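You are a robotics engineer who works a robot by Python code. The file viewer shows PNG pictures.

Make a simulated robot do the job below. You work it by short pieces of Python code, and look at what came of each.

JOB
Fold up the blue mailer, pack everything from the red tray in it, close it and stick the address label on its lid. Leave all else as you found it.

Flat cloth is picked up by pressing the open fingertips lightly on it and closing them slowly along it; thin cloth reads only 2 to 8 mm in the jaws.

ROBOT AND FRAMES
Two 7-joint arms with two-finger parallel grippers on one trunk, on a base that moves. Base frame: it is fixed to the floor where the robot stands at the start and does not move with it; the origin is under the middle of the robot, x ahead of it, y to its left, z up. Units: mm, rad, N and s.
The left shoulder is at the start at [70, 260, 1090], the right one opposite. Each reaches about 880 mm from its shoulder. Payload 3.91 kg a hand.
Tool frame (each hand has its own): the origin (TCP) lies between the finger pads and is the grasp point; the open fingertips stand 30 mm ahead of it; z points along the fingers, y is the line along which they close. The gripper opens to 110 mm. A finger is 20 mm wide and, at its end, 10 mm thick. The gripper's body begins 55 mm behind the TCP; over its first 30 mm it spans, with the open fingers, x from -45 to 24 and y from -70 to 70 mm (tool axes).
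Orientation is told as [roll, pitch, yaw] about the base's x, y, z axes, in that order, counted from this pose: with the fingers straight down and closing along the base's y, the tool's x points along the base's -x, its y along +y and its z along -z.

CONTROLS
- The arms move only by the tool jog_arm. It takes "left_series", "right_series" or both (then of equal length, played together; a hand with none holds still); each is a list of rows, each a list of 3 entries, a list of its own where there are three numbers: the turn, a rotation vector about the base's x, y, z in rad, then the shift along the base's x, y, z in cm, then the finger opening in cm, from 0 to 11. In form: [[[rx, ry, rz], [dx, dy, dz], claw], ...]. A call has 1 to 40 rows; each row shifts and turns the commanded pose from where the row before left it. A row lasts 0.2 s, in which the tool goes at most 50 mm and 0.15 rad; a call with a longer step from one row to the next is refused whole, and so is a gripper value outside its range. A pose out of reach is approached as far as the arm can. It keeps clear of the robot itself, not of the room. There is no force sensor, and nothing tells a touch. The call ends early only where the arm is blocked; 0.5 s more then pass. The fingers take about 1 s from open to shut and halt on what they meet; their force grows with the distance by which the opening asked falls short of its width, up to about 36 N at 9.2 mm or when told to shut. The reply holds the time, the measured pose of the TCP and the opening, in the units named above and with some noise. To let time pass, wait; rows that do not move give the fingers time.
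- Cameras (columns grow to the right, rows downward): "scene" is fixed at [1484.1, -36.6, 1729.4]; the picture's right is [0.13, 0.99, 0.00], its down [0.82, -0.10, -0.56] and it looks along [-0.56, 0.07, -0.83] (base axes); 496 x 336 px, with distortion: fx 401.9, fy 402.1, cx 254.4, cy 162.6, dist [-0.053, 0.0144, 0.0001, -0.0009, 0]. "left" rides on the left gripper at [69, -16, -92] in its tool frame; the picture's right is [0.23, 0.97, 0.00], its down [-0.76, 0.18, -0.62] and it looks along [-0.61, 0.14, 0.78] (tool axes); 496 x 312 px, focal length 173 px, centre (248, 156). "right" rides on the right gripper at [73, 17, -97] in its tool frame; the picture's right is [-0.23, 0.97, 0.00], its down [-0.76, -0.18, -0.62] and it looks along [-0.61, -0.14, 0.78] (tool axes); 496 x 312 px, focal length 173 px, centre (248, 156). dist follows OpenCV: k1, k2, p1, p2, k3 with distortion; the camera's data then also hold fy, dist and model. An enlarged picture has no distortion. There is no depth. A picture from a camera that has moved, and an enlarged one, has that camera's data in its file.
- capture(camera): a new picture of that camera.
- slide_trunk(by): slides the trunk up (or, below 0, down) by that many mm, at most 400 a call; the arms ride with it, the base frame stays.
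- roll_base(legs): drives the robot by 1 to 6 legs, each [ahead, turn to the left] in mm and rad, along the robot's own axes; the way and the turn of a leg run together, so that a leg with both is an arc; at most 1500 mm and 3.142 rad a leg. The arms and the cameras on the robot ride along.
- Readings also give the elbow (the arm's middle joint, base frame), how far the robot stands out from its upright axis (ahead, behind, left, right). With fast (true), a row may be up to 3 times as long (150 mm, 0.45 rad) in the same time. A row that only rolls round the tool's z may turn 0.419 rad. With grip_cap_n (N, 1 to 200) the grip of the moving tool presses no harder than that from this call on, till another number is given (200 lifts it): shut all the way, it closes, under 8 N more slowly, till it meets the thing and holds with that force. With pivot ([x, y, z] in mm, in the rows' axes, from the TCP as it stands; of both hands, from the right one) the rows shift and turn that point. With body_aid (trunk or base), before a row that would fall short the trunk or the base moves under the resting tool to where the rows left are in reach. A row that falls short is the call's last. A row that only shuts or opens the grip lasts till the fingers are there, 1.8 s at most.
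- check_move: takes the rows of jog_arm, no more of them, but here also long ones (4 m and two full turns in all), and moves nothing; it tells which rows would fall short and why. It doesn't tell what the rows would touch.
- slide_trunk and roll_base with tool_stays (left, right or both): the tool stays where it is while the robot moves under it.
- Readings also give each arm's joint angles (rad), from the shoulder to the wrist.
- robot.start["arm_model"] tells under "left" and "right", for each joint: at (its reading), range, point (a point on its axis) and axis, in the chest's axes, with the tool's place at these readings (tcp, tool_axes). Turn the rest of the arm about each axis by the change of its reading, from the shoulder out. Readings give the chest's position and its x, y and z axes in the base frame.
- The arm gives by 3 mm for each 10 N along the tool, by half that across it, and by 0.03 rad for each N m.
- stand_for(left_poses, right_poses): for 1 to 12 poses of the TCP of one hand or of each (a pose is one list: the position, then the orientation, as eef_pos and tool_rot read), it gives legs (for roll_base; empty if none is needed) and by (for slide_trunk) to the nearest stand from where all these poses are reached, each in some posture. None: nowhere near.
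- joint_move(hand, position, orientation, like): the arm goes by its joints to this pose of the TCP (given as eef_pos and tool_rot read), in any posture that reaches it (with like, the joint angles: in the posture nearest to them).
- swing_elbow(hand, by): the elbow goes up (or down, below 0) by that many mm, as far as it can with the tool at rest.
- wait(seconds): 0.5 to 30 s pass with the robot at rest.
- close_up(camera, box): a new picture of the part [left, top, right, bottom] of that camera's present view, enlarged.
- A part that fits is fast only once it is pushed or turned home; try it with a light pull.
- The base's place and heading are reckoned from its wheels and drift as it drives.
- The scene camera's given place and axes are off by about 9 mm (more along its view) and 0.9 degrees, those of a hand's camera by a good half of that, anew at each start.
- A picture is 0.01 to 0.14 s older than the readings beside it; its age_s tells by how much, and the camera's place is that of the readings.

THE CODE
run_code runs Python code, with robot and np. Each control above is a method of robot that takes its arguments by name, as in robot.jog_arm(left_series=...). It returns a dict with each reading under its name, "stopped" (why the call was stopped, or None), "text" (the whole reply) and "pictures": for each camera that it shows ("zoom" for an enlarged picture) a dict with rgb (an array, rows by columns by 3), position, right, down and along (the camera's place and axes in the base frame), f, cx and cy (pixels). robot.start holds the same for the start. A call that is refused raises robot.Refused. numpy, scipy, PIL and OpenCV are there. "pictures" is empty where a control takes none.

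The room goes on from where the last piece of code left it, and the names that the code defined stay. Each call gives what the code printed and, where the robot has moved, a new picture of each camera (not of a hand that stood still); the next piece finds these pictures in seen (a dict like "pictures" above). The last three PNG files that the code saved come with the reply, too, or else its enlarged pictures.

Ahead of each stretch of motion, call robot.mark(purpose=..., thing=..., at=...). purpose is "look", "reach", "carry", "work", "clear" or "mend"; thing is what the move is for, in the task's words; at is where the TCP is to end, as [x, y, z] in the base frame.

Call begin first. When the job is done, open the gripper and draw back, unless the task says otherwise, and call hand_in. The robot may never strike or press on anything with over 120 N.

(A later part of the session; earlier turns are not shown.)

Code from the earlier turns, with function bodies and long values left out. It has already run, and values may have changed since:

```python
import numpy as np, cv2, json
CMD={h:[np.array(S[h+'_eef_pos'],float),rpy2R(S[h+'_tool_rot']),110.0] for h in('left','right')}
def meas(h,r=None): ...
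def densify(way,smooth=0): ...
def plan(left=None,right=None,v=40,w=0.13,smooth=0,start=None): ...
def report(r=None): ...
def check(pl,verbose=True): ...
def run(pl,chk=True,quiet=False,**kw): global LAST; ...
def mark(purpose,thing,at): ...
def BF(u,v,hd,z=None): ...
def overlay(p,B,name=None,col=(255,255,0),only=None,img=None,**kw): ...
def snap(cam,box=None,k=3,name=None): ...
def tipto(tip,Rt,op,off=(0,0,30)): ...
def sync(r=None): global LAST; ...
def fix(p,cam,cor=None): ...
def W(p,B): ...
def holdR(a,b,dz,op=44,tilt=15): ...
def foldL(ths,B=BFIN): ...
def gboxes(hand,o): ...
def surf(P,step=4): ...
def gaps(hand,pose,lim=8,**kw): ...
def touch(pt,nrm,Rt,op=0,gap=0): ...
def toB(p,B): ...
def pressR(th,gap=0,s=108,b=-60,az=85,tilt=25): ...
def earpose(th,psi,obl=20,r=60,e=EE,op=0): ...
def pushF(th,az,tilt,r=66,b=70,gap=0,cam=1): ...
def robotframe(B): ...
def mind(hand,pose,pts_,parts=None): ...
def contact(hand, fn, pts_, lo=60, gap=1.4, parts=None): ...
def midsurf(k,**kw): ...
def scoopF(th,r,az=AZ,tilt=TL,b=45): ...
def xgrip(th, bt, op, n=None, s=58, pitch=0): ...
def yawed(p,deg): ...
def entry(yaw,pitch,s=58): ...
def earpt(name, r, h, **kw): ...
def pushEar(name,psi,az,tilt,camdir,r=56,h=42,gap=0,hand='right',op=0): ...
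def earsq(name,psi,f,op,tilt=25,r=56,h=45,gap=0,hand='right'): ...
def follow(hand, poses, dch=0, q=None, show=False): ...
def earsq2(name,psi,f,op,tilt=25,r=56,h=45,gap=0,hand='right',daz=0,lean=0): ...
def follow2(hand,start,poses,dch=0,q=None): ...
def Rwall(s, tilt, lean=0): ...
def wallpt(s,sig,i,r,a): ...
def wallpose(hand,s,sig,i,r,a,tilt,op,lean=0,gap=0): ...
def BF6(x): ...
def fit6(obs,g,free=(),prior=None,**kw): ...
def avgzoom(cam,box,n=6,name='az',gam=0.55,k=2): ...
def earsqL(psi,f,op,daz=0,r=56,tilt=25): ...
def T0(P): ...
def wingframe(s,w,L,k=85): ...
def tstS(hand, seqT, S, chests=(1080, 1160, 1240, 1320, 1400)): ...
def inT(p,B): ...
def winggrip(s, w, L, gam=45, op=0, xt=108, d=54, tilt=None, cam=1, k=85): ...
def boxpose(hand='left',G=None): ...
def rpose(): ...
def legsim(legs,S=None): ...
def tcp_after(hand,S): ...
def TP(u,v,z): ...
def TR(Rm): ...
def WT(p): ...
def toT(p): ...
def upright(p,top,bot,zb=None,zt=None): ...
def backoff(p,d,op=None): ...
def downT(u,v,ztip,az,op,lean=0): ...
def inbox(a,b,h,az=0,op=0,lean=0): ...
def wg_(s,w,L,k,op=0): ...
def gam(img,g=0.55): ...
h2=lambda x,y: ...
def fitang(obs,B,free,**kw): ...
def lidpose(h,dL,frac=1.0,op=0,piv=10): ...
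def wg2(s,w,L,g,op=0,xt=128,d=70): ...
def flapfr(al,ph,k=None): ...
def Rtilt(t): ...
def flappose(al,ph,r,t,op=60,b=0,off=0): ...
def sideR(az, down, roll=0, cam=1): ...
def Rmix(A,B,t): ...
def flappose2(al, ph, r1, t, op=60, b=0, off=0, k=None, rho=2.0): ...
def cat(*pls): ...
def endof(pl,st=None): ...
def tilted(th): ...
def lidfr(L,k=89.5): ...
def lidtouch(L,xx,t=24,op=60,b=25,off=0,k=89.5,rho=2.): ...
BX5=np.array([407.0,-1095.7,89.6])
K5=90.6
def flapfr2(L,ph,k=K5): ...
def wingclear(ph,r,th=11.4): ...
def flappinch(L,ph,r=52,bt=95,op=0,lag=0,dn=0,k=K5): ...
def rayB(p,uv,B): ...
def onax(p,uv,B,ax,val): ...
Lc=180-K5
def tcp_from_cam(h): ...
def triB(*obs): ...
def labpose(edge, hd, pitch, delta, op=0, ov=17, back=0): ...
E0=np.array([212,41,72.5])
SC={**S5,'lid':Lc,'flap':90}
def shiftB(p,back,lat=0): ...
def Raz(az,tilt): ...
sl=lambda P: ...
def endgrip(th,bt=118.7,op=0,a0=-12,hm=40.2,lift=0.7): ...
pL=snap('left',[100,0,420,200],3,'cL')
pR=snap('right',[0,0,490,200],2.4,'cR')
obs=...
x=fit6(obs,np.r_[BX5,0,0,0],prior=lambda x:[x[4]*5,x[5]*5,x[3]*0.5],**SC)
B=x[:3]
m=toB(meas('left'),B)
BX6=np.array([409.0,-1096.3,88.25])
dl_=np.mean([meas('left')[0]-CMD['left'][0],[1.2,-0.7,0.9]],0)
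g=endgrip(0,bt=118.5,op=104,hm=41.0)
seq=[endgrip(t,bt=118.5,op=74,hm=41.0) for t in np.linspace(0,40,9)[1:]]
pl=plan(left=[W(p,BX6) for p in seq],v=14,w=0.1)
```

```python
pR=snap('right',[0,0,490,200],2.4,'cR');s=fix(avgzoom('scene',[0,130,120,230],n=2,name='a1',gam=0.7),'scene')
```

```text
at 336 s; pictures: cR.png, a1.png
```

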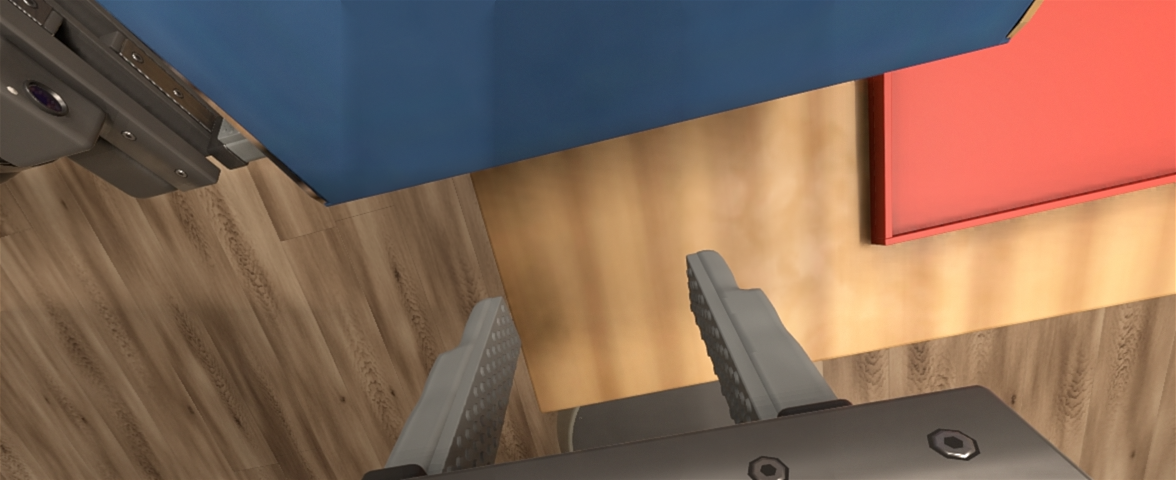

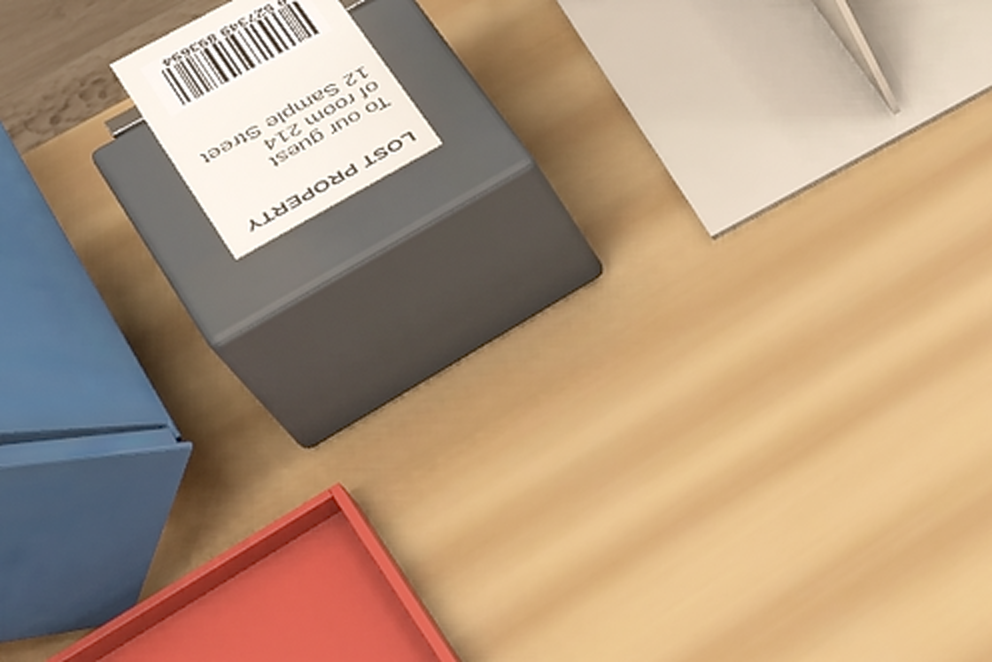

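```python
seq=[endgrip(t,bt=118.5,op=74,hm=41.0) for t in np.linspace(40,0,9)[1:]]
p1=plan(left=[W(p,BX6) for p in seq],v=14,w=0.1)
ab=lidtouch(Lc-7,146.5,t=18,off=0,b=22,k=K5);dn=lidtouch(Lc-0.3,146.5,t=18,off=0,b=22,k=K5)
p2=plan(right=[W([ab[0]+[-6,0,8],ab[1],60],BX6),W(ab,BX6),W(dn,BX6)],start=endof(p1),v=14,smooth=4)
pl=cat(p1,p2);print(len(pl['left']))
mark('mend','lid of the blue mailer',pl['right'][-1][0]);r=run(pl)
pl=plan(right=[W(lidtouch(Lc+1.3,146.5,t=18,off=0,b=22,k=K5),BX6)],v=7);r=run(pl)
print(toB(meas('right'),BX6)[0].round(1),toB(CMD['right'],BX6)[0].round(1))
```

```text
15
  left [ 893.6 -742.2  943.8] err [ 0.5 -1.  -0.1] rot err [ 0.001 -0.001 -0.002] open 84.8 q [ 1.    0.64 -1.4   1.21 -0.29  1.02 -0.71] elb [  749. -1122.  1069.]
  right [1029.8 -720.6 1017.9] err [-0.   1.3 -0.8] rot err [0.    0.001 0.   ] open 60.2 q [ 2.04 -0.12 -2.11  1.72 -1.    0.07  0.27] elb [1259. -714. 1390.]
  t 339.2 chest [1324.3, -1156.4, 1238.5] stopped None
  left [ 893.7 -742.2  943.8] err [ 0.6 -1.  -0.1] rot err [ 0.001 -0.001 -0.002] open 84.8 q [ 1.    0.64 -1.4   1.21 -0.29  1.02 -0.71] elb [  749. -1122.  1069.]
  right [1030.9 -721.2 1014.5] err [ 1.   0.8 -0.2] rot err [0.002 0.    0.002] open 60.0 q [ 2.03 -0.12 -2.12  1.72 -1.    0.06  0.27] elb [1258. -710. 1387.]
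  t 339.7 chest [1324.3, -1156.6, 1238.5] stopped None
[-67.4  20.7 111.6] [-67.5  22.  111.8]
at 340 s; pictures: scene, right, left
```

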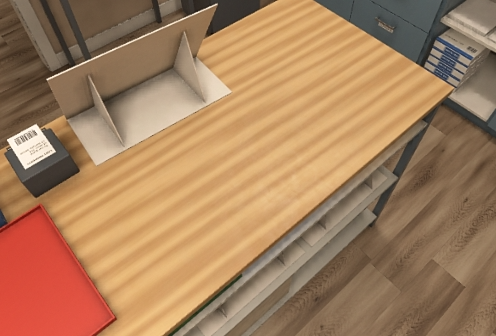

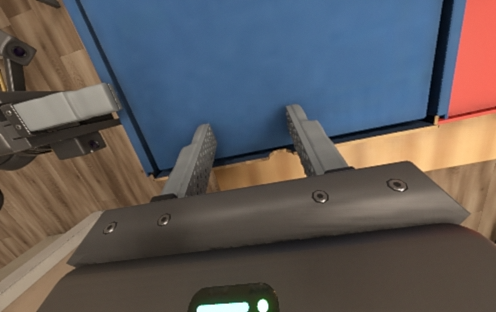

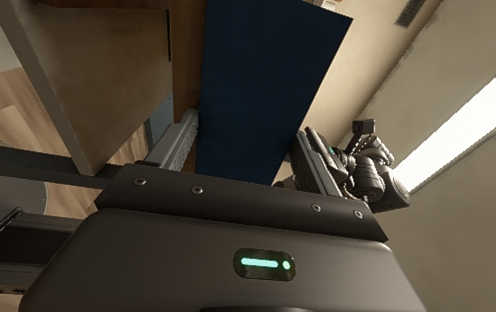

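```python
DL=29
pre=labpose(E0,-90,3,DL,op=26,back=42);gp=labpose(E0,-90,3,DL)
park=[np.array([-15,-190,225.]),Raz(32,36),50]
pr=toB(CMD['right'],BX5);pl0=toB(CMD['left'],BX5)
mark('clear','blue mailer',W([pl0[0]+[0,25,0],pl0[1],0],BX5)[0])
r=run({'left':[[CMD['left'][0],CMD['left'][1],102]]},chk=False,quiet=True)
pthL=[[pl0[0]+[0,26,0],pl0[1],102],[np.array([40,192,62.]),Rmix(pl0[1],pre[1],0.3),60],[np.array([125,172,80.]),Rmix(pl0[1],pre[1],0.8),28],pre]
pthR=[[pr[0]+[0,0,26],pr[1],60],[np.array([-50,-40,185.]),Rmix(pr[1],park[1],0.4),55],park]
pl=plan(left=[W(p,BX5) for p in pthL],right=[W(p,BX5) for p in pthR],smooth=12,v=34)
for p,q in zip(pl['left'],pl['right']): p=toB(p,BX6);q=toB(q,BX6);print(p[0].round(0),round(p[2]),gaps('left',p,12,**SC),'|',q[0].round(0),gaps('right',q,8,**SC))
print(check(cat(pl,plan(left=[W(gp,BX5)],start=endof(pl)))))
mark('reach','address label',pl['left'][-1][0]);r=run(pl)
```

```text
[-12. 165.  41.] 102  | [-67.  22. 128.] 
[ 10. 184.  51.] 83  | [-62.   3. 153.] 
[ 39. 193.  62.] 59  | [-54. -22. 172.] 
[ 72. 187.  70.] 47  | [-46. -50. 188.] 
[104. 180.  76.] 34  | [-38. -81. 196.] 
[132. 163.  79.] 28  | [ -30. -111.  204.] 
[151. 135.  77.] 27  | [ -22. -142.  213.] 
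[171. 107.  76.] 26  | [ -14. -173.  221.] 
[180.  93.  75.] 26  | [ -10. -188.  225.] 
check(11 rows): every row is in reach
True
  left [ 838.7 -547.5  976. ] err [-0.5  1.1 -1.8] rot err [-0.002  0.003 -0.002] open 35.5 q [ 1.1   0.29 -1.24  0.73 -0.18  0.65 -0.61] elb [  820. -1004.  1081.]
  right [1177.7 -560.6 1126. ] err [-0.9  2.  -1.9] rot err [ 0.001 -0.005 -0.002] open 50.2 q [ 2.2   0.68 -2.14  2.02 -0.77 -0.07 -0.8 ] elb [1544. -621. 1407.]
  t 343.9 chest [1324.6, -1156.6, 1238.7] stopped None
at 344 s; pictures: scene, right, left
```

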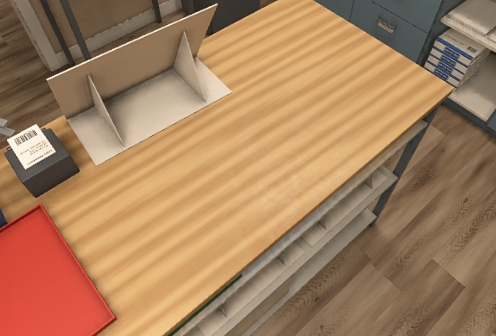

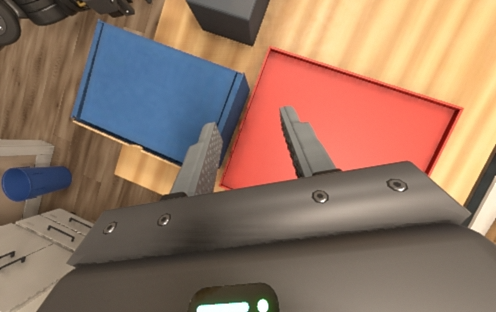

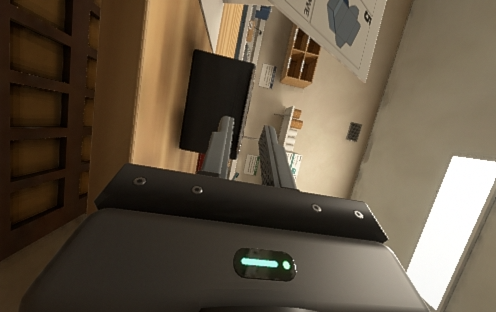

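```python
l=fix(avgzoom('left',[165,40,335,175],n=6,name='a1',gam=0.5),'left');s=fix(avgzoom('scene',[0,105,100,173],n=3,name='a2',gam=0.9),'scene');c=fix(avgzoom('right',[60,10,280,180],n=3,name='a3',gam=0.7),'right')
```

```text
at 344 s; pictures: a1.png, a2.png, a3.png
```

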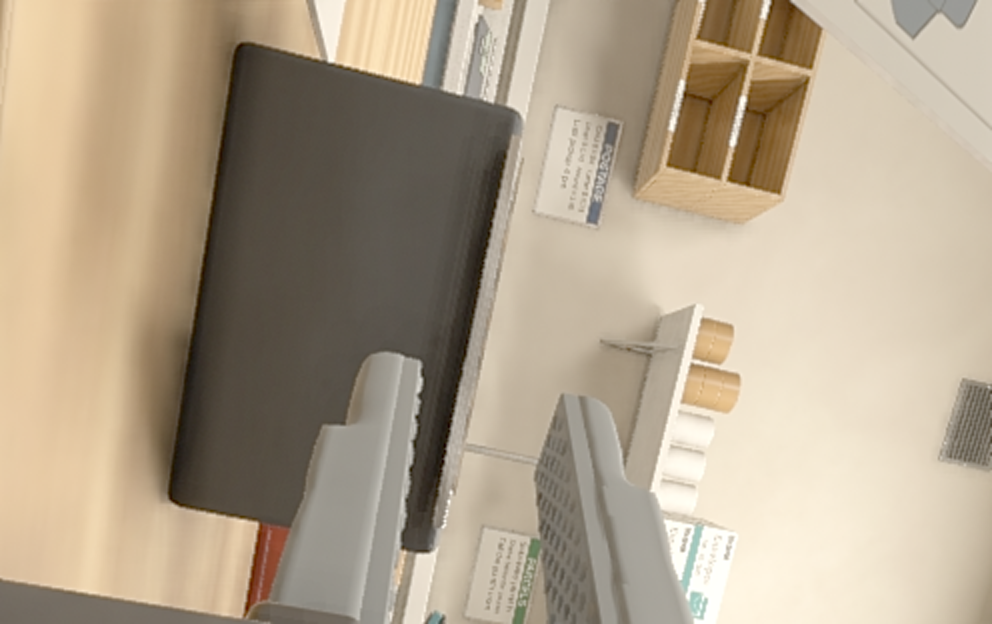

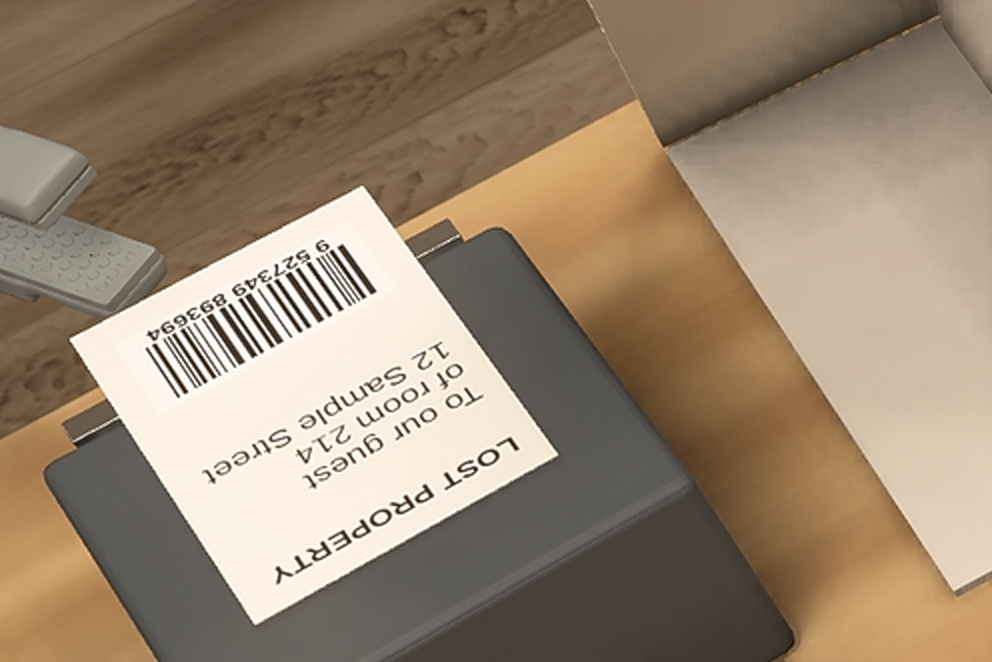

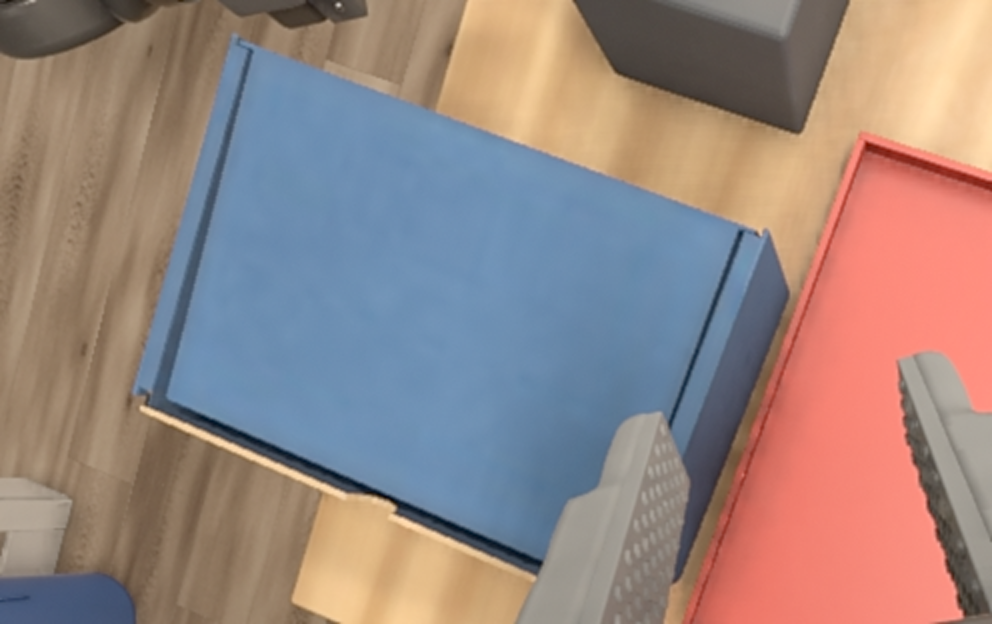

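```python
l2=fix(avgzoom('left',[222,55,282,165],n=8,name='a1',gam=1.0,k=3),'left');print(l2['rgb'].shape)
m=toB(meas('left'),BX5);op=26
for nm,loc,uv in(('low+x',(10,-op/2,30),(164,256)),('low-x',(-10,-op/2,30),(107,309)),('up+x',(10,op/2,30),(96,174)),('up-x',(-10,op/2,30),(42,226))):
    P=m[0]+m[1]@np.array(loc,float);print(nm,P.round(1),onax(s,h2(*uv),BX5,2,P[2]).round(1))
print('cam',rayB(l,(0,0),BX5)[0].round(1))
for uv in((522,135),(480,340),(448,495)): print('bar top',onax(l,h2(*uv),BX5,1,16).round(1))
for uv in((238,44),(170,497)): print('base',onax(l,h2(*uv),BX5,1,8).round(1))
print([onax(s,h2(*uv),BX5,2,72.5).round(1).tolist() for uv in((69,339),(362,186),(255,625),(558,455))],[onax(s,h2(*uv),BX5,2,71.5).round(1).tolist() for uv in((62,424),(448,218))])
```

```text
(312, 496, 3)
low+x [206.2  66.   58.9] [201.9  66.2  58.9]
low-x [188.7  56.4  58.4] [183.9  59.3  58.4]
up+x [206.2  64.6  84.9] [200.8  74.5  84.9]
up-x [188.7  54.9  84.4] [183.9  67.2  84.4]
cam [197.1 222.7  64. ]
bar top [264.6  16.   72.4]
bar top [214.9  16.   72.5]
bar top [174.8  16.   72.5]
base [271.5   8.    0.8]
base [158.7   8.    1.2]
[[174.0, 40.4, 72.5], [250.3, 40.1, 72.5], [174.2, -73.7, 72.5], [250.6, -73.9, 72.5]] [[162.4, 16.3, 71.5], [262.5, 16.4, 71.5]]
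at 344 s; pictures: a1.png
```

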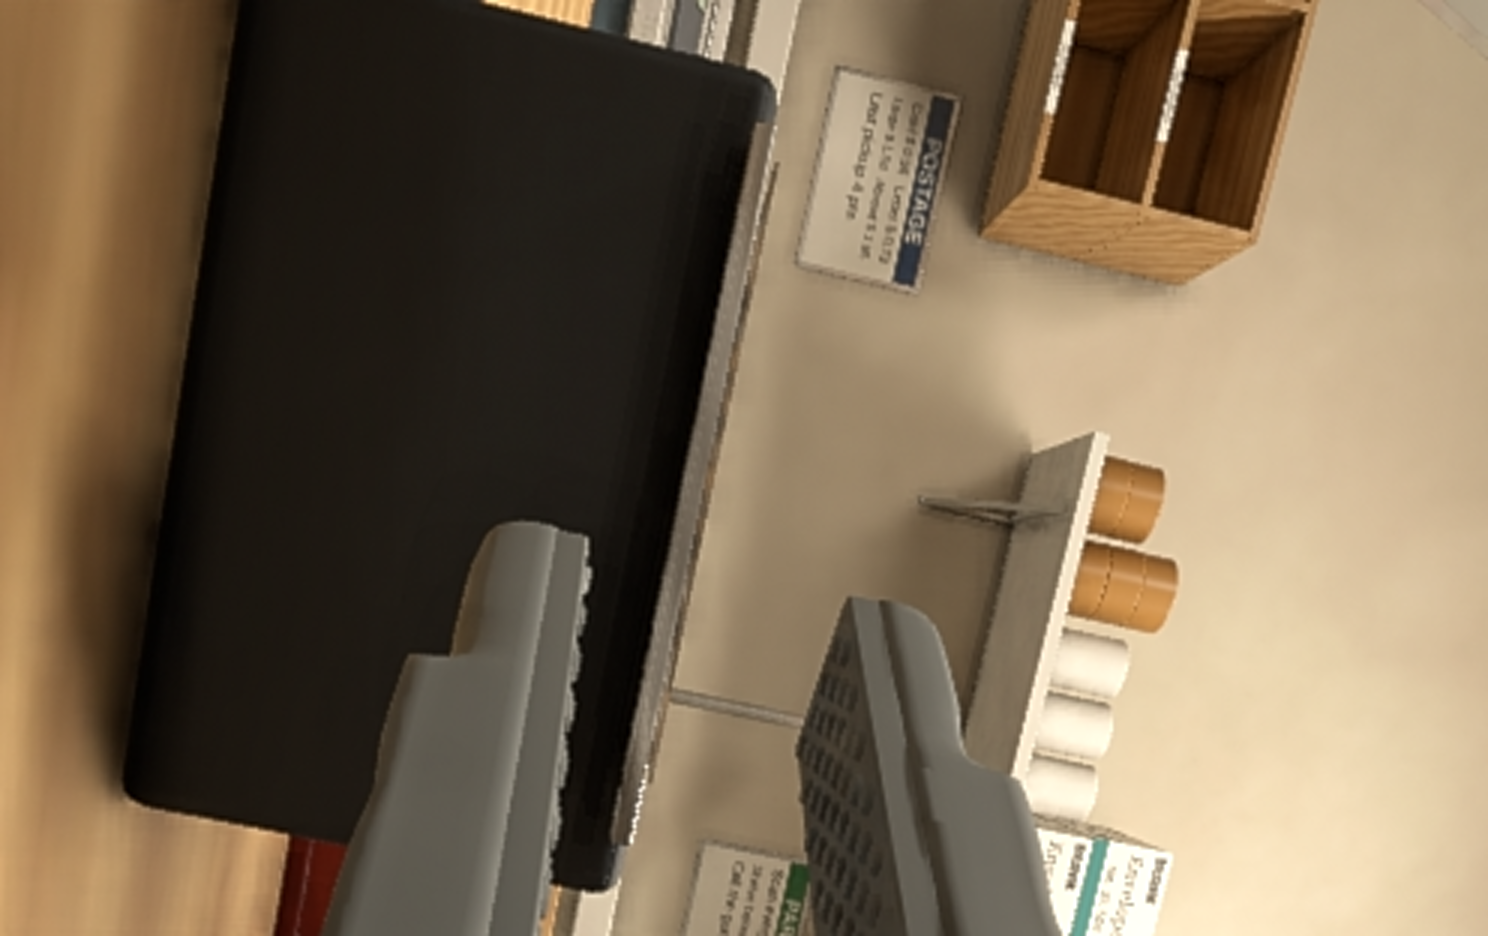

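```python
h3=lambda x,y:np.array([x,y])/3.
for bb_ in(30,35,41):
    print(bb_,onax(l2,h3(777,162),BX5,1,bb_).round(1),onax(l2,h3(655,755),BX5,1,bb_).round(1))
for bb_ in(5,10,16):
    print('bar',bb_,onax(l2,h3(768,123),BX5,1,bb_).round(1),onax(l2,h3(628,843),BX5,1,bb_).round(1))
l3=fix(avgzoom('left',[225,125,265,160],n=10,name='a1',gam=1.0,k=2),'left')
```

```text
30 [255.4  30.   73.1] [180.5  30.   73.2]
35 [253.9  35.   72.9] [180.9  35.   73. ]
41 [252.1  41.   72.6] [181.4  41.   72.7]
bar 5 [267.7   5.   72. ] [164.6   5.   73.2]
bar 10 [266.1  10.   71.8] [165.3  10.   73. ]
bar 16 [264.1  16.   71.5] [166.2  16.   72.7]
at 344 s; pictures: a1.png
```

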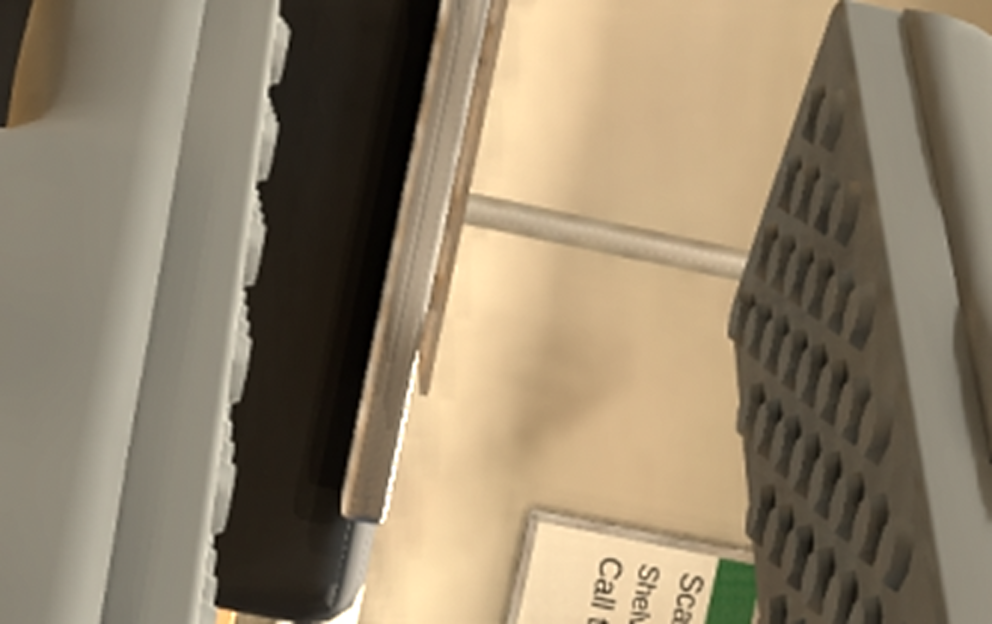

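```python
print(onax(l3,h2(428,394),BX5,1,35).round(1))
E0=np.array([216.,35.,73.2])
dl_=meas('left')[0]-CMD['left'][0];CMD['left'][0]=CMD['left'][0]+dl_*0.6
gp=labpose(E0,-90,1.5,DL,op=16,ov=15.5)
pl=plan(left=[W(gp,BX5)],v=16)
mark('reach','address label',pl['left'][-1][0]);r=run(pl)
s=fix(avgzoom('scene',[0,105,75,156],n=3,name='a2',gam=0.9),'scene');l=fix(avgzoom('left',[205,75,295,185],n=4,name='a1',gam=0.7),'left')
print(toB(meas('left'),BX5)[0].round(1),gp[0].round(1))
```

```text
[177.2  35.   73.4]
  left [ 860.8 -505.3  977.8] err [0.2 0.8 1.4] rot err [0.    0.    0.003] open 16.3 q [ 1.17  0.04 -1.32  0.3  -0.08  0.84 -0.54] elb [ 888. -937. 1097.]
  right [1178.1 -560.3 1125.9] err [-0.5  2.3 -2. ] rot err [ 0.001 -0.005 -0.002] open 50.2 q [ 2.2   0.68 -2.14  2.02 -0.77 -0.07 -0.8 ] elb [1546. -620. 1405.]
  t 345.8 chest [1325.4, -1158.2, 1237.7] stopped None
[206.3  45.2  74.9] [205.8  45.7  73.5]
at 346 s; pictures: scene, left, a2.png, a1.png
```

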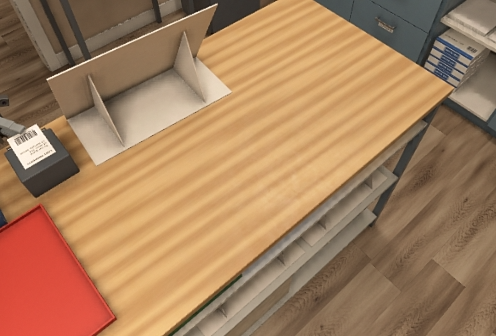

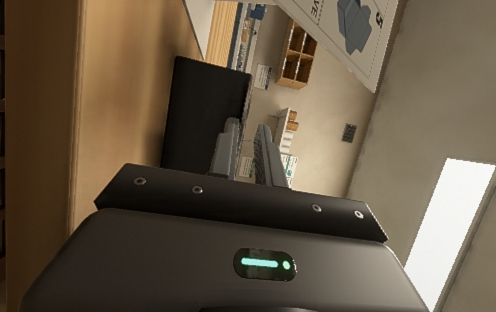

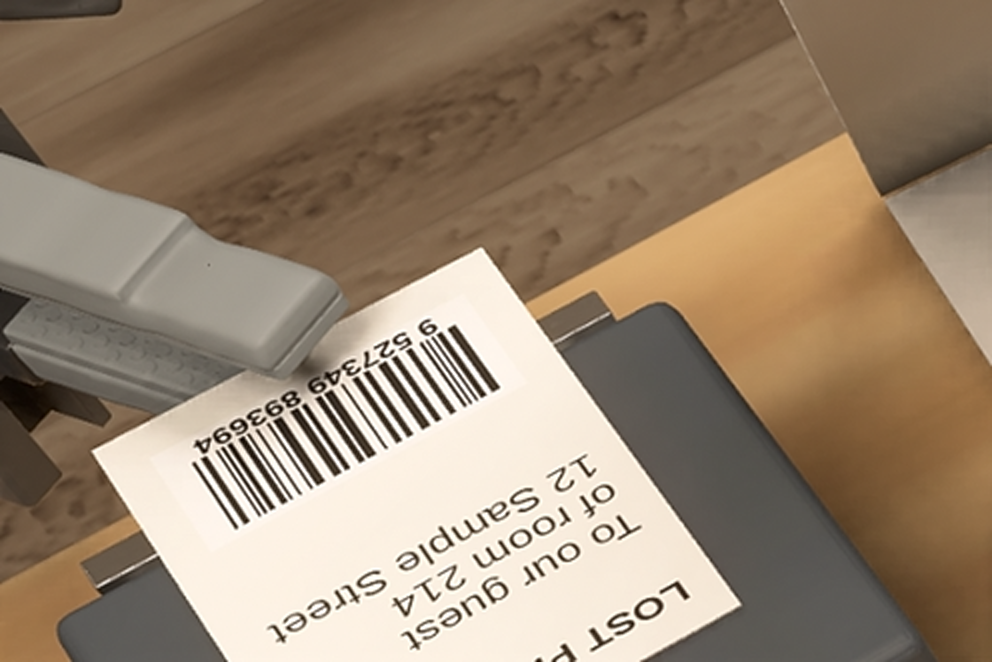

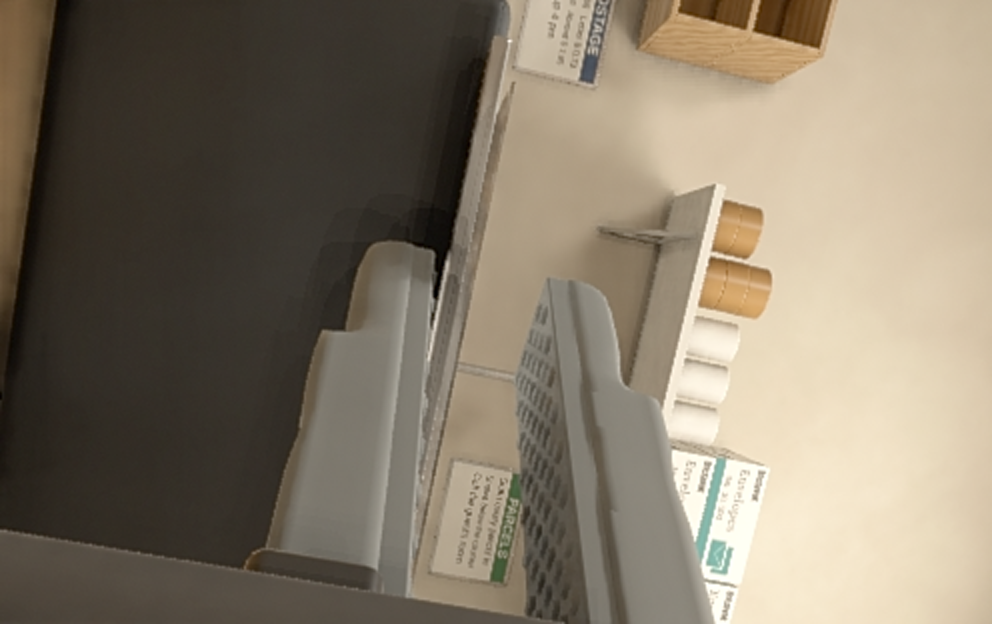

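```python
r=run({'left':[[CMD['left'][0],CMD['left'][1],0]]},chk=False,quiet=True);print(meas('left')[2])
s0=fix(avgzoom('scene',[0,100,100,168],n=2,name='a3',gam=0.9),'scene')
seq=[labpose(E0+[0,-0.8,12],-90,7,DL,ov=15.5),labpose(E0+[0,-3.5,28],-90,14,DL,ov=15.5)]
pl=plan(left=[W(p,BX5) for p in seq],v=8);print(len(pl['left']))
mark('work','address label',pl['left'][-1][0]);r=run(pl)
s=fix(avgzoom('scene',[0,100,100,168],n=2,name='a2',gam=0.9),'scene');l=fix(avgzoom('left',[165,40,335,175],n=4,name='a1',gam=0.7),'left')
```

```text
0.5
5
  left [ 863.5 -502.9 1008. ] err [-0.3  1.1  1.3] rot err [-0.    -0.    -0.002] open 0.4 q [ 1.26  0.19 -1.41  0.66 -0.24  0.53 -0.57] elb [ 835. -964. 1128.]
  right [1178.1 -560.3 1125.8] err [-0.5  2.3 -2.1] rot err [ 0.001 -0.005 -0.002] open 50.2 q [ 2.2   0.68 -2.14  2.02 -0.77 -0.07 -0.8 ] elb [1546. -620. 1405.]
  t 348.3 chest [1325.4, -1158.2, 1237.7] stopped None
at 348 s; pictures: scene, left, a3.png, a2.png, a1.png
```

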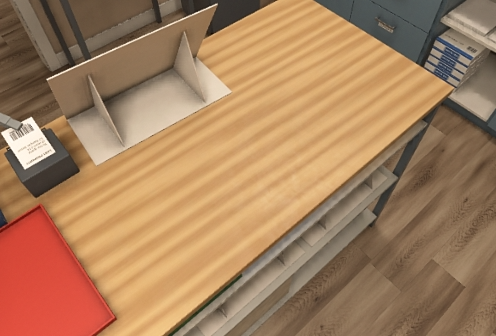

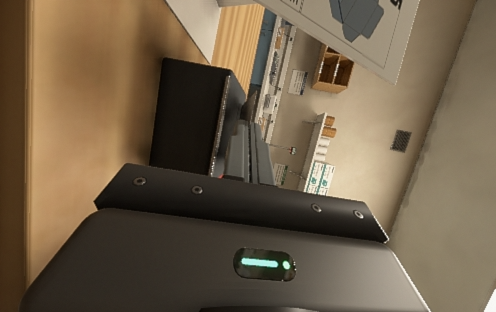

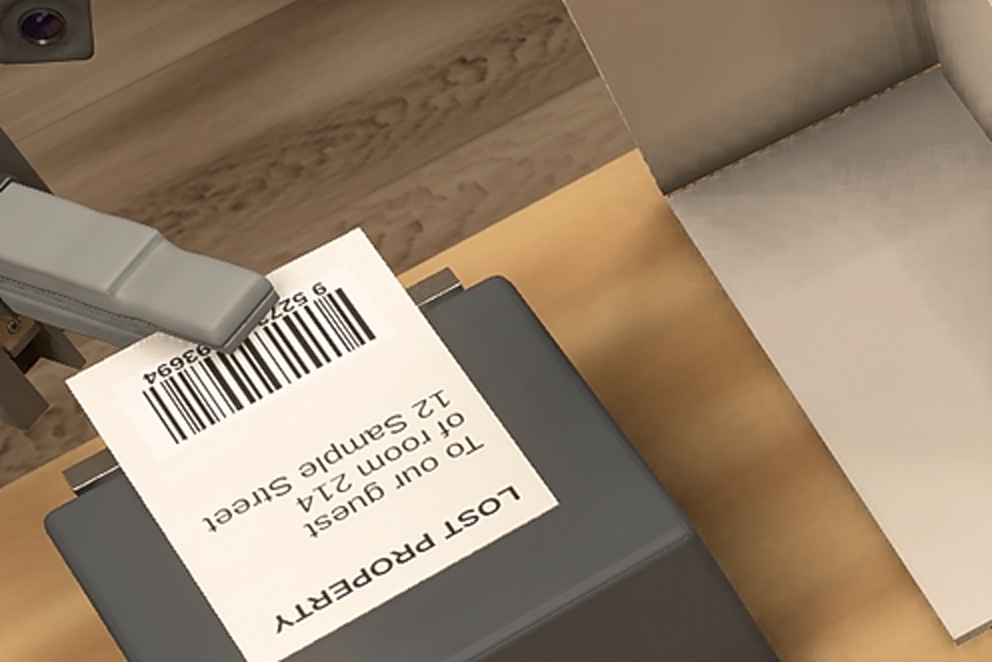

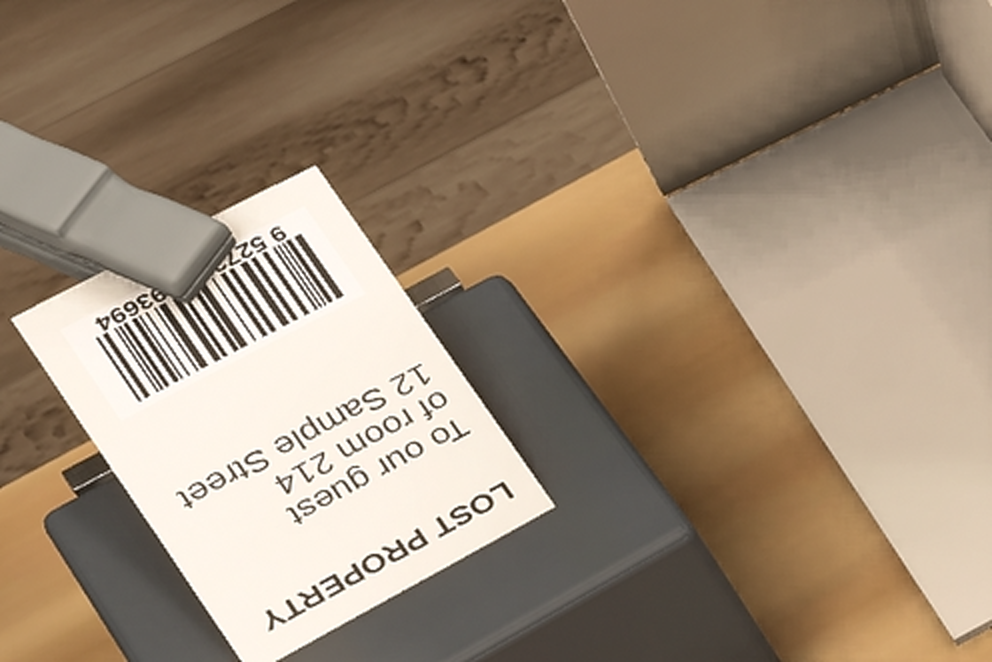

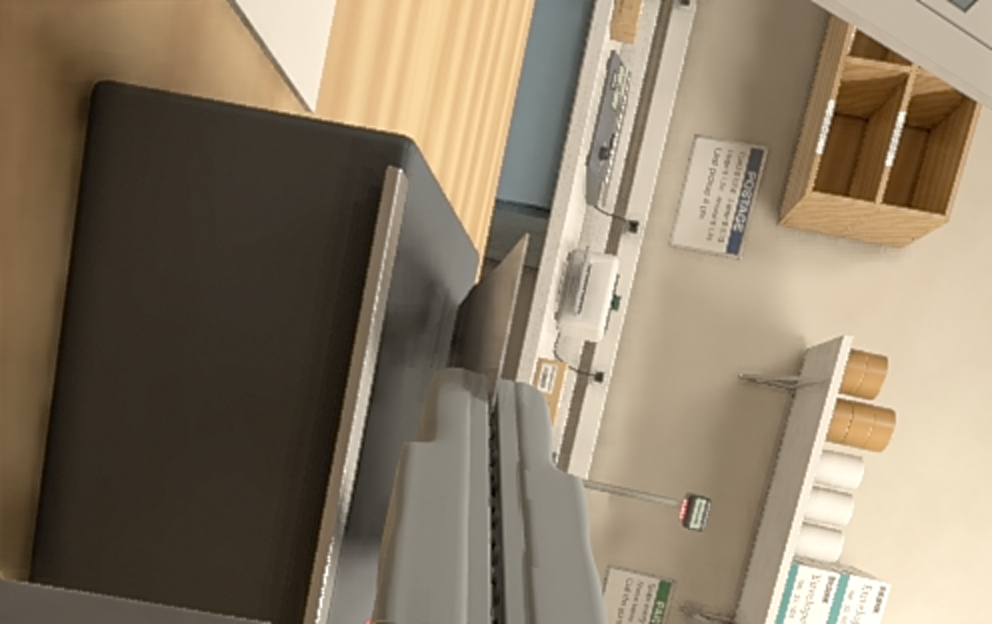

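```python
seq=[labpose(E0+[0,-2,48],-90,15,DL,ov=15.5),labpose(E0+[-14,4,82],-86,10,DL,ov=15.5)]
pl=plan(left=[W(p,BX5) for p in seq],v=16,smooth=5);print(len(pl['left']))
mark('carry','address label',pl['left'][-1][0]);r=run(pl)
s=fix(avgzoom('scene',[0,75,140,175],n=2,name='a2',gam=0.9),'scene');l=fix(avgzoom('left',[165,40,335,175],n=4,name='a1',gam=0.7),'left')
```

```text
5
  left [ 866.5 -521.1 1061.8] err [ 0.4 -1.   1.9] rot err [-0.006  0.001 -0.004] open 0.4 q [ 1.25  0.34 -1.31  1.   -0.24  0.29 -0.49] elb [  796. -1003.  1134.]
  right [1178.1 -560.3 1125.8] err [-0.5  2.3 -2.1] rot err [ 0.001 -0.005 -0.002] open 50.2 q [ 2.2   0.68 -2.14  2.02 -0.77 -0.07 -0.8 ] elb [1546. -620. 1405.]
  t 349.8 chest [1325.3, -1158.3, 1237.7] stopped None
at 350 s; pictures: scene, left, a2.png, a1.png
```

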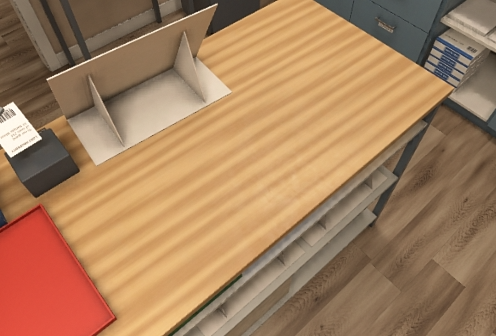

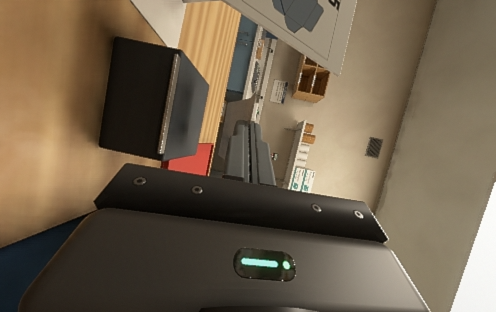

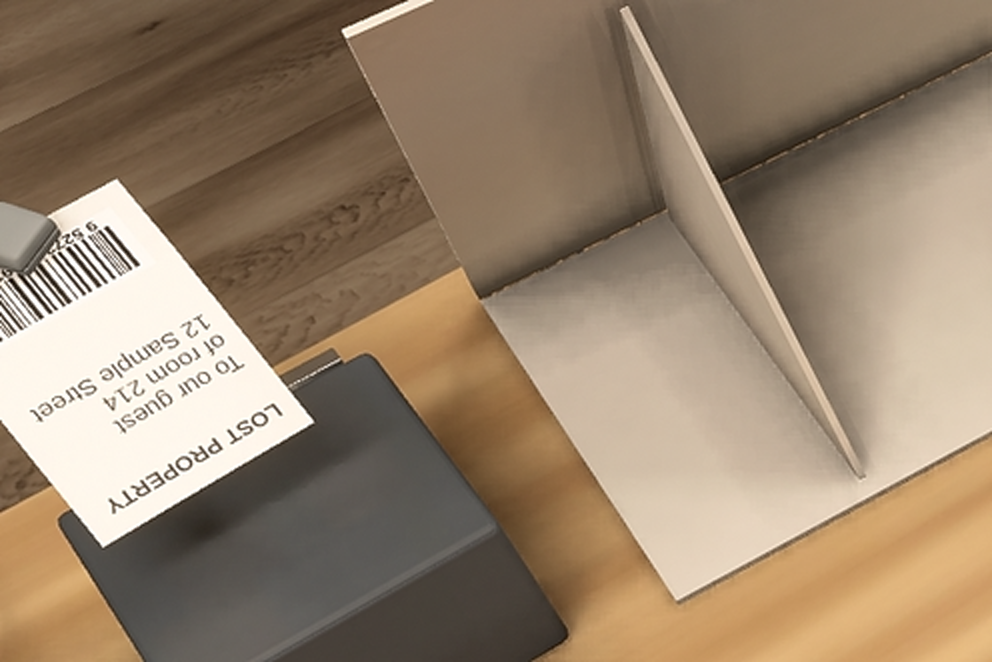

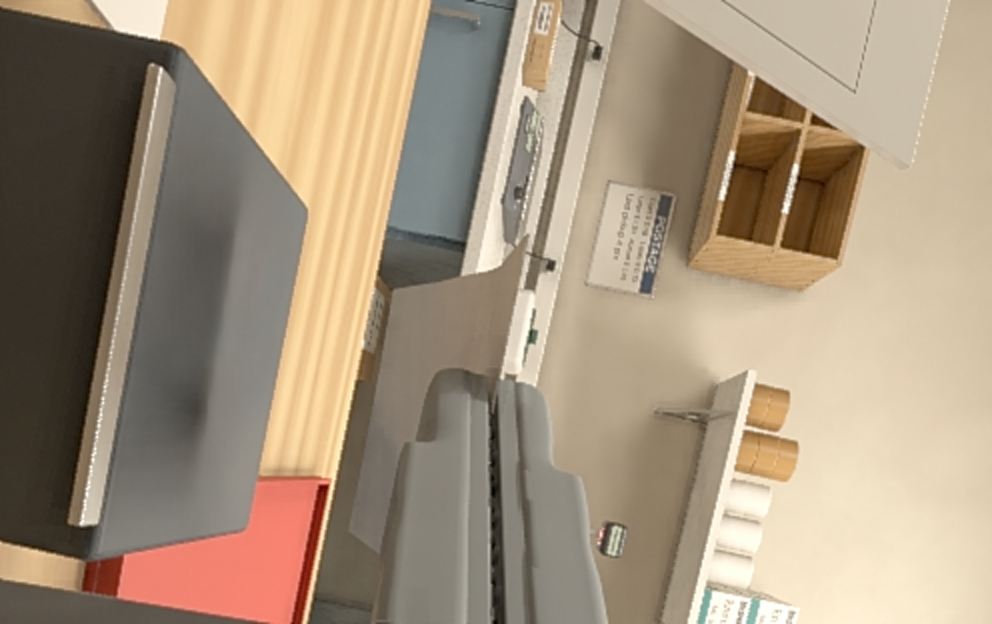

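```python
sb=dict(s);o5,R5=BF(*BX5);sb['position']=s['position']+R5@np.array([4.0,-5.5,0])
m=toB(meas('left'),BX5);dlt=np.radians(DL);Rl=np.c_[m[1][:,2]*np.cos(dlt)-m[1][:,0]*np.sin(dlt),m[1][:,2]*np.sin(dlt)+m[1][:,0]*np.cos(dlt),m[1][:,1]]
ref=labpose([0,0,0],0,0,DL,ov=15.5);edge=m[0]-Rl@ref[0];print('edge',edge.round(1),Rl.round(2))
for nm,us,ul in(('free far',(118,180),(528,233)),('text far',(314,423),(393,289)),('text near',(104,548),(350,533))):
    P,e_=triB((sb,h2(*us)),(l,h2(*ul)));print(nm,P.round(1),e_,'label frame',((P-edge)@Rl).round(1))
for uv in((505,265),(475,274),(435,283)):
    c_,d_=rayB(l,h2(*uv),BX5);cl=(c_-edge)@Rl;dd=d_@Rl;print('side edge',(cl+dd*(38-cl[1])/dd[1]).round(1))
obs=[(c,(83,126.9,83.5),h2(233,35)),(c,(83,-126.9,83.5),h2(768,231)),(c,(-83,126.9,83.5),h2(134,392)),(c,(83,-126.9,-2.3),h2(790,292))]
x=fit6(obs,np.r_[BX6,0,0,0],prior=lambda x:[x[4]*5,x[5]*5,x[3]*1.0],**SC)
print('lid corners',[onax(c,h2(*uv),x[:3],2,h_).round(1) for uv,h_ in(((254,48),85),((739,231),85),((167,397),82))])
```

```text
edge [200.9  39.2 157. ] [[ 0.06  1.    0.02]
 [-0.98  0.07 -0.18]
 [-0.18 -0.    0.98]]
free far [239.4  38.8 158.3] [np.float64(0.5), np.float64(0.5)] label frame [ 2.6 38.4  2. ]
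text far [245.2 -65.1 115.6] [np.float64(0.6), np.float64(0.6)] label frame [112.5  37.5 -21.5]
text near [168.5 -70.  116.6] [np.float64(1.4), np.float64(1.4)] label frame [112.3 -39.3 -20.8]
side edge [37.3 38.   2.7]
side edge [57.7 38.  -1.9]
side edge [ 87.6  38.  -10.1]
fit (u,v,hd,dz,pitch(front up),roll(left up)) [ 4.1040e+02 -1.0976e+03  8.8700e+01 -2.6000e+00 -0.0000e+00 -2.0000e-01] () res [-1. -1.  1. -1. -1.  1.  1.  2. -0. -1. -3.]
lid corners [array([ 78.7, 109.3,  85. ]), array([  77.2, -116.6,   85. ]), array([-77.2, 107.9,  82. ])]
at 350 s; pictures: none, as the robot has not moved
```

```python
BX6=np.array([409.5,-1096.8,88.5]);SC={**SC,'lid':Lc+1.3}
def lp(e,hd,pitch,op=0): return labpose(e,hd,pitch,DL,op=op,ov=15.5)
def laypath():
    return [lp([-5,22,158],-55,9),lp([-42,-2,156],-22,8),lp([-51,-19,142],0,8)],[lp([-51.5,-19,120],0,8),lp([-56.5,-19,98.5],0,8)],[lp([-92,-24,101],0,8,op=8)]
for back in(150,165):
    A_,B_,C_=laypath();st=dict(CMD)
    hov=tipto([38,-19,125],Raz(25,45),36);prs=tipto([40,-19,86],Raz(25,45),36)
    sh=lambda L:[W(shiftB(p,back),BX6) for p in L]
    p1=plan(left=sh(A_),v=45,w=0.16);p2=plan(left=sh(B_[:1]),right=sh([hov]),start=endof(p1),v=45,w=0.16);s2=endof(p2,endof(p1));p3=plan(left=sh(B_[1:]),right=sh([prs]),start=s2);p4=plan(left=sh(C_),start=endof(p3,s2))
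    print(back,check(cat(p1,p2,p3,p4)),follow2('left',CMD['left'],sh(A_+B_+C_)),follow2('right',CMD['right'],sh([hov,prs]))[:4])
for p in densify([shiftB(toB(CMD['left'],BX6),-160)]+A_+B_+C_)[::12]+[B_[-1]]:
    g=gaps('left',p,9,**SC)
    if g: print(p[0].round(0),g)
```

```text
check(20 rows): left hand would fall short: row 20 (row 20: the arm would meet the robot's body; short by 27.0 mm and 0.0 rad; another posture of the arm reaches the last pose; with body_aid the robot looks for a place from which the rows are in reach)
150 False (np.float64(0.0), np.float64(0.03), np.int64(2), array([ 1.27, -0.37, -2.27,  0.9 ,  1.26, -1.98, -0.69]), array([1027., -885., 1117.])) (np.float64(0.0), np.float64(0.43), np.int64(3), array([ 1.75,  0.13, -2.14,  1.18, -0.52, -0.16, -0.84]))
check(20 rows): every row is in reach
165 True (np.float64(0.0), np.float64(0.03), np.int64(2), array([ 1.21, -0.37, -2.16,  0.81,  1.24, -1.84, -0.74]), array([1032., -890., 1100.])) (np.float64(0.0), np.float64(0.42), np.int64(3), array([ 1.73,  0.1 , -2.14,  1.09, -0.51, -0.11, -0.86]))
[-79. -31. 101.] fin-/front 4, tip-/lid 7, fin-/lid 7, fin-/flap 6
[-103.  -34.  102.] tip-/front 4, fin-/front 7, tip-/lid 7, tip-/flap 6
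[-67. -29. 100.] fin-/front 7, block/front 9, tip-/lid 8, fin-/lid 7, fin-/flap 8
at 350 s; pictures: scene
```

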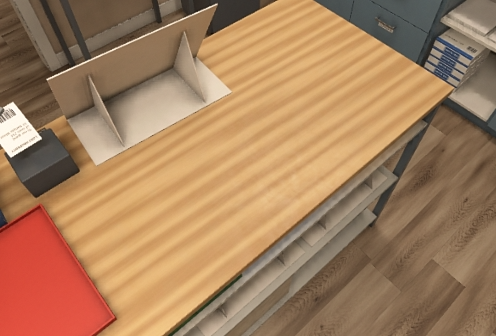

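```python
S=rpose();S[1]-=172
mark('carry','address label',tcp_after('left',S))
r=robot.roll_base(legs=[[-172,0]]);print(r['stopped']);sync(r);report();print(rpose())
pR=snap('right',[0,0,300,190],3.3,'cR')
img=gam(pR['rgb'],0.7).copy();overlay(pR,BF(*BX6),'oR',img=img,col=(255,255,0),only=('lid','sl','sr','front'),**SC)
```

```text
None
  left [ 959.2 -663.8 1060.9] err [0. 0. 0.] rot err [0. 0. 0.] open 0.4 q [ 1.25  0.33 -1.31  1.   -0.24  0.3  -0.49] elb [  890. -1144.  1131.]
  right [1271.6 -703.6 1127.1] err [0. 0. 0.] rot err [0. 0. 0.] open 50.2 q [ 2.2   0.68 -2.14  2.02 -0.77 -0.07 -0.8 ] elb [1637. -762. 1407.]
  t 351.9 chest [1418.3, -1300.3, 1238.9] stopped None
[  390.49124604 -1863.09653146    89.46388785]
at 352 s; pictures: scene, right, left, cR.png, oR.png
```

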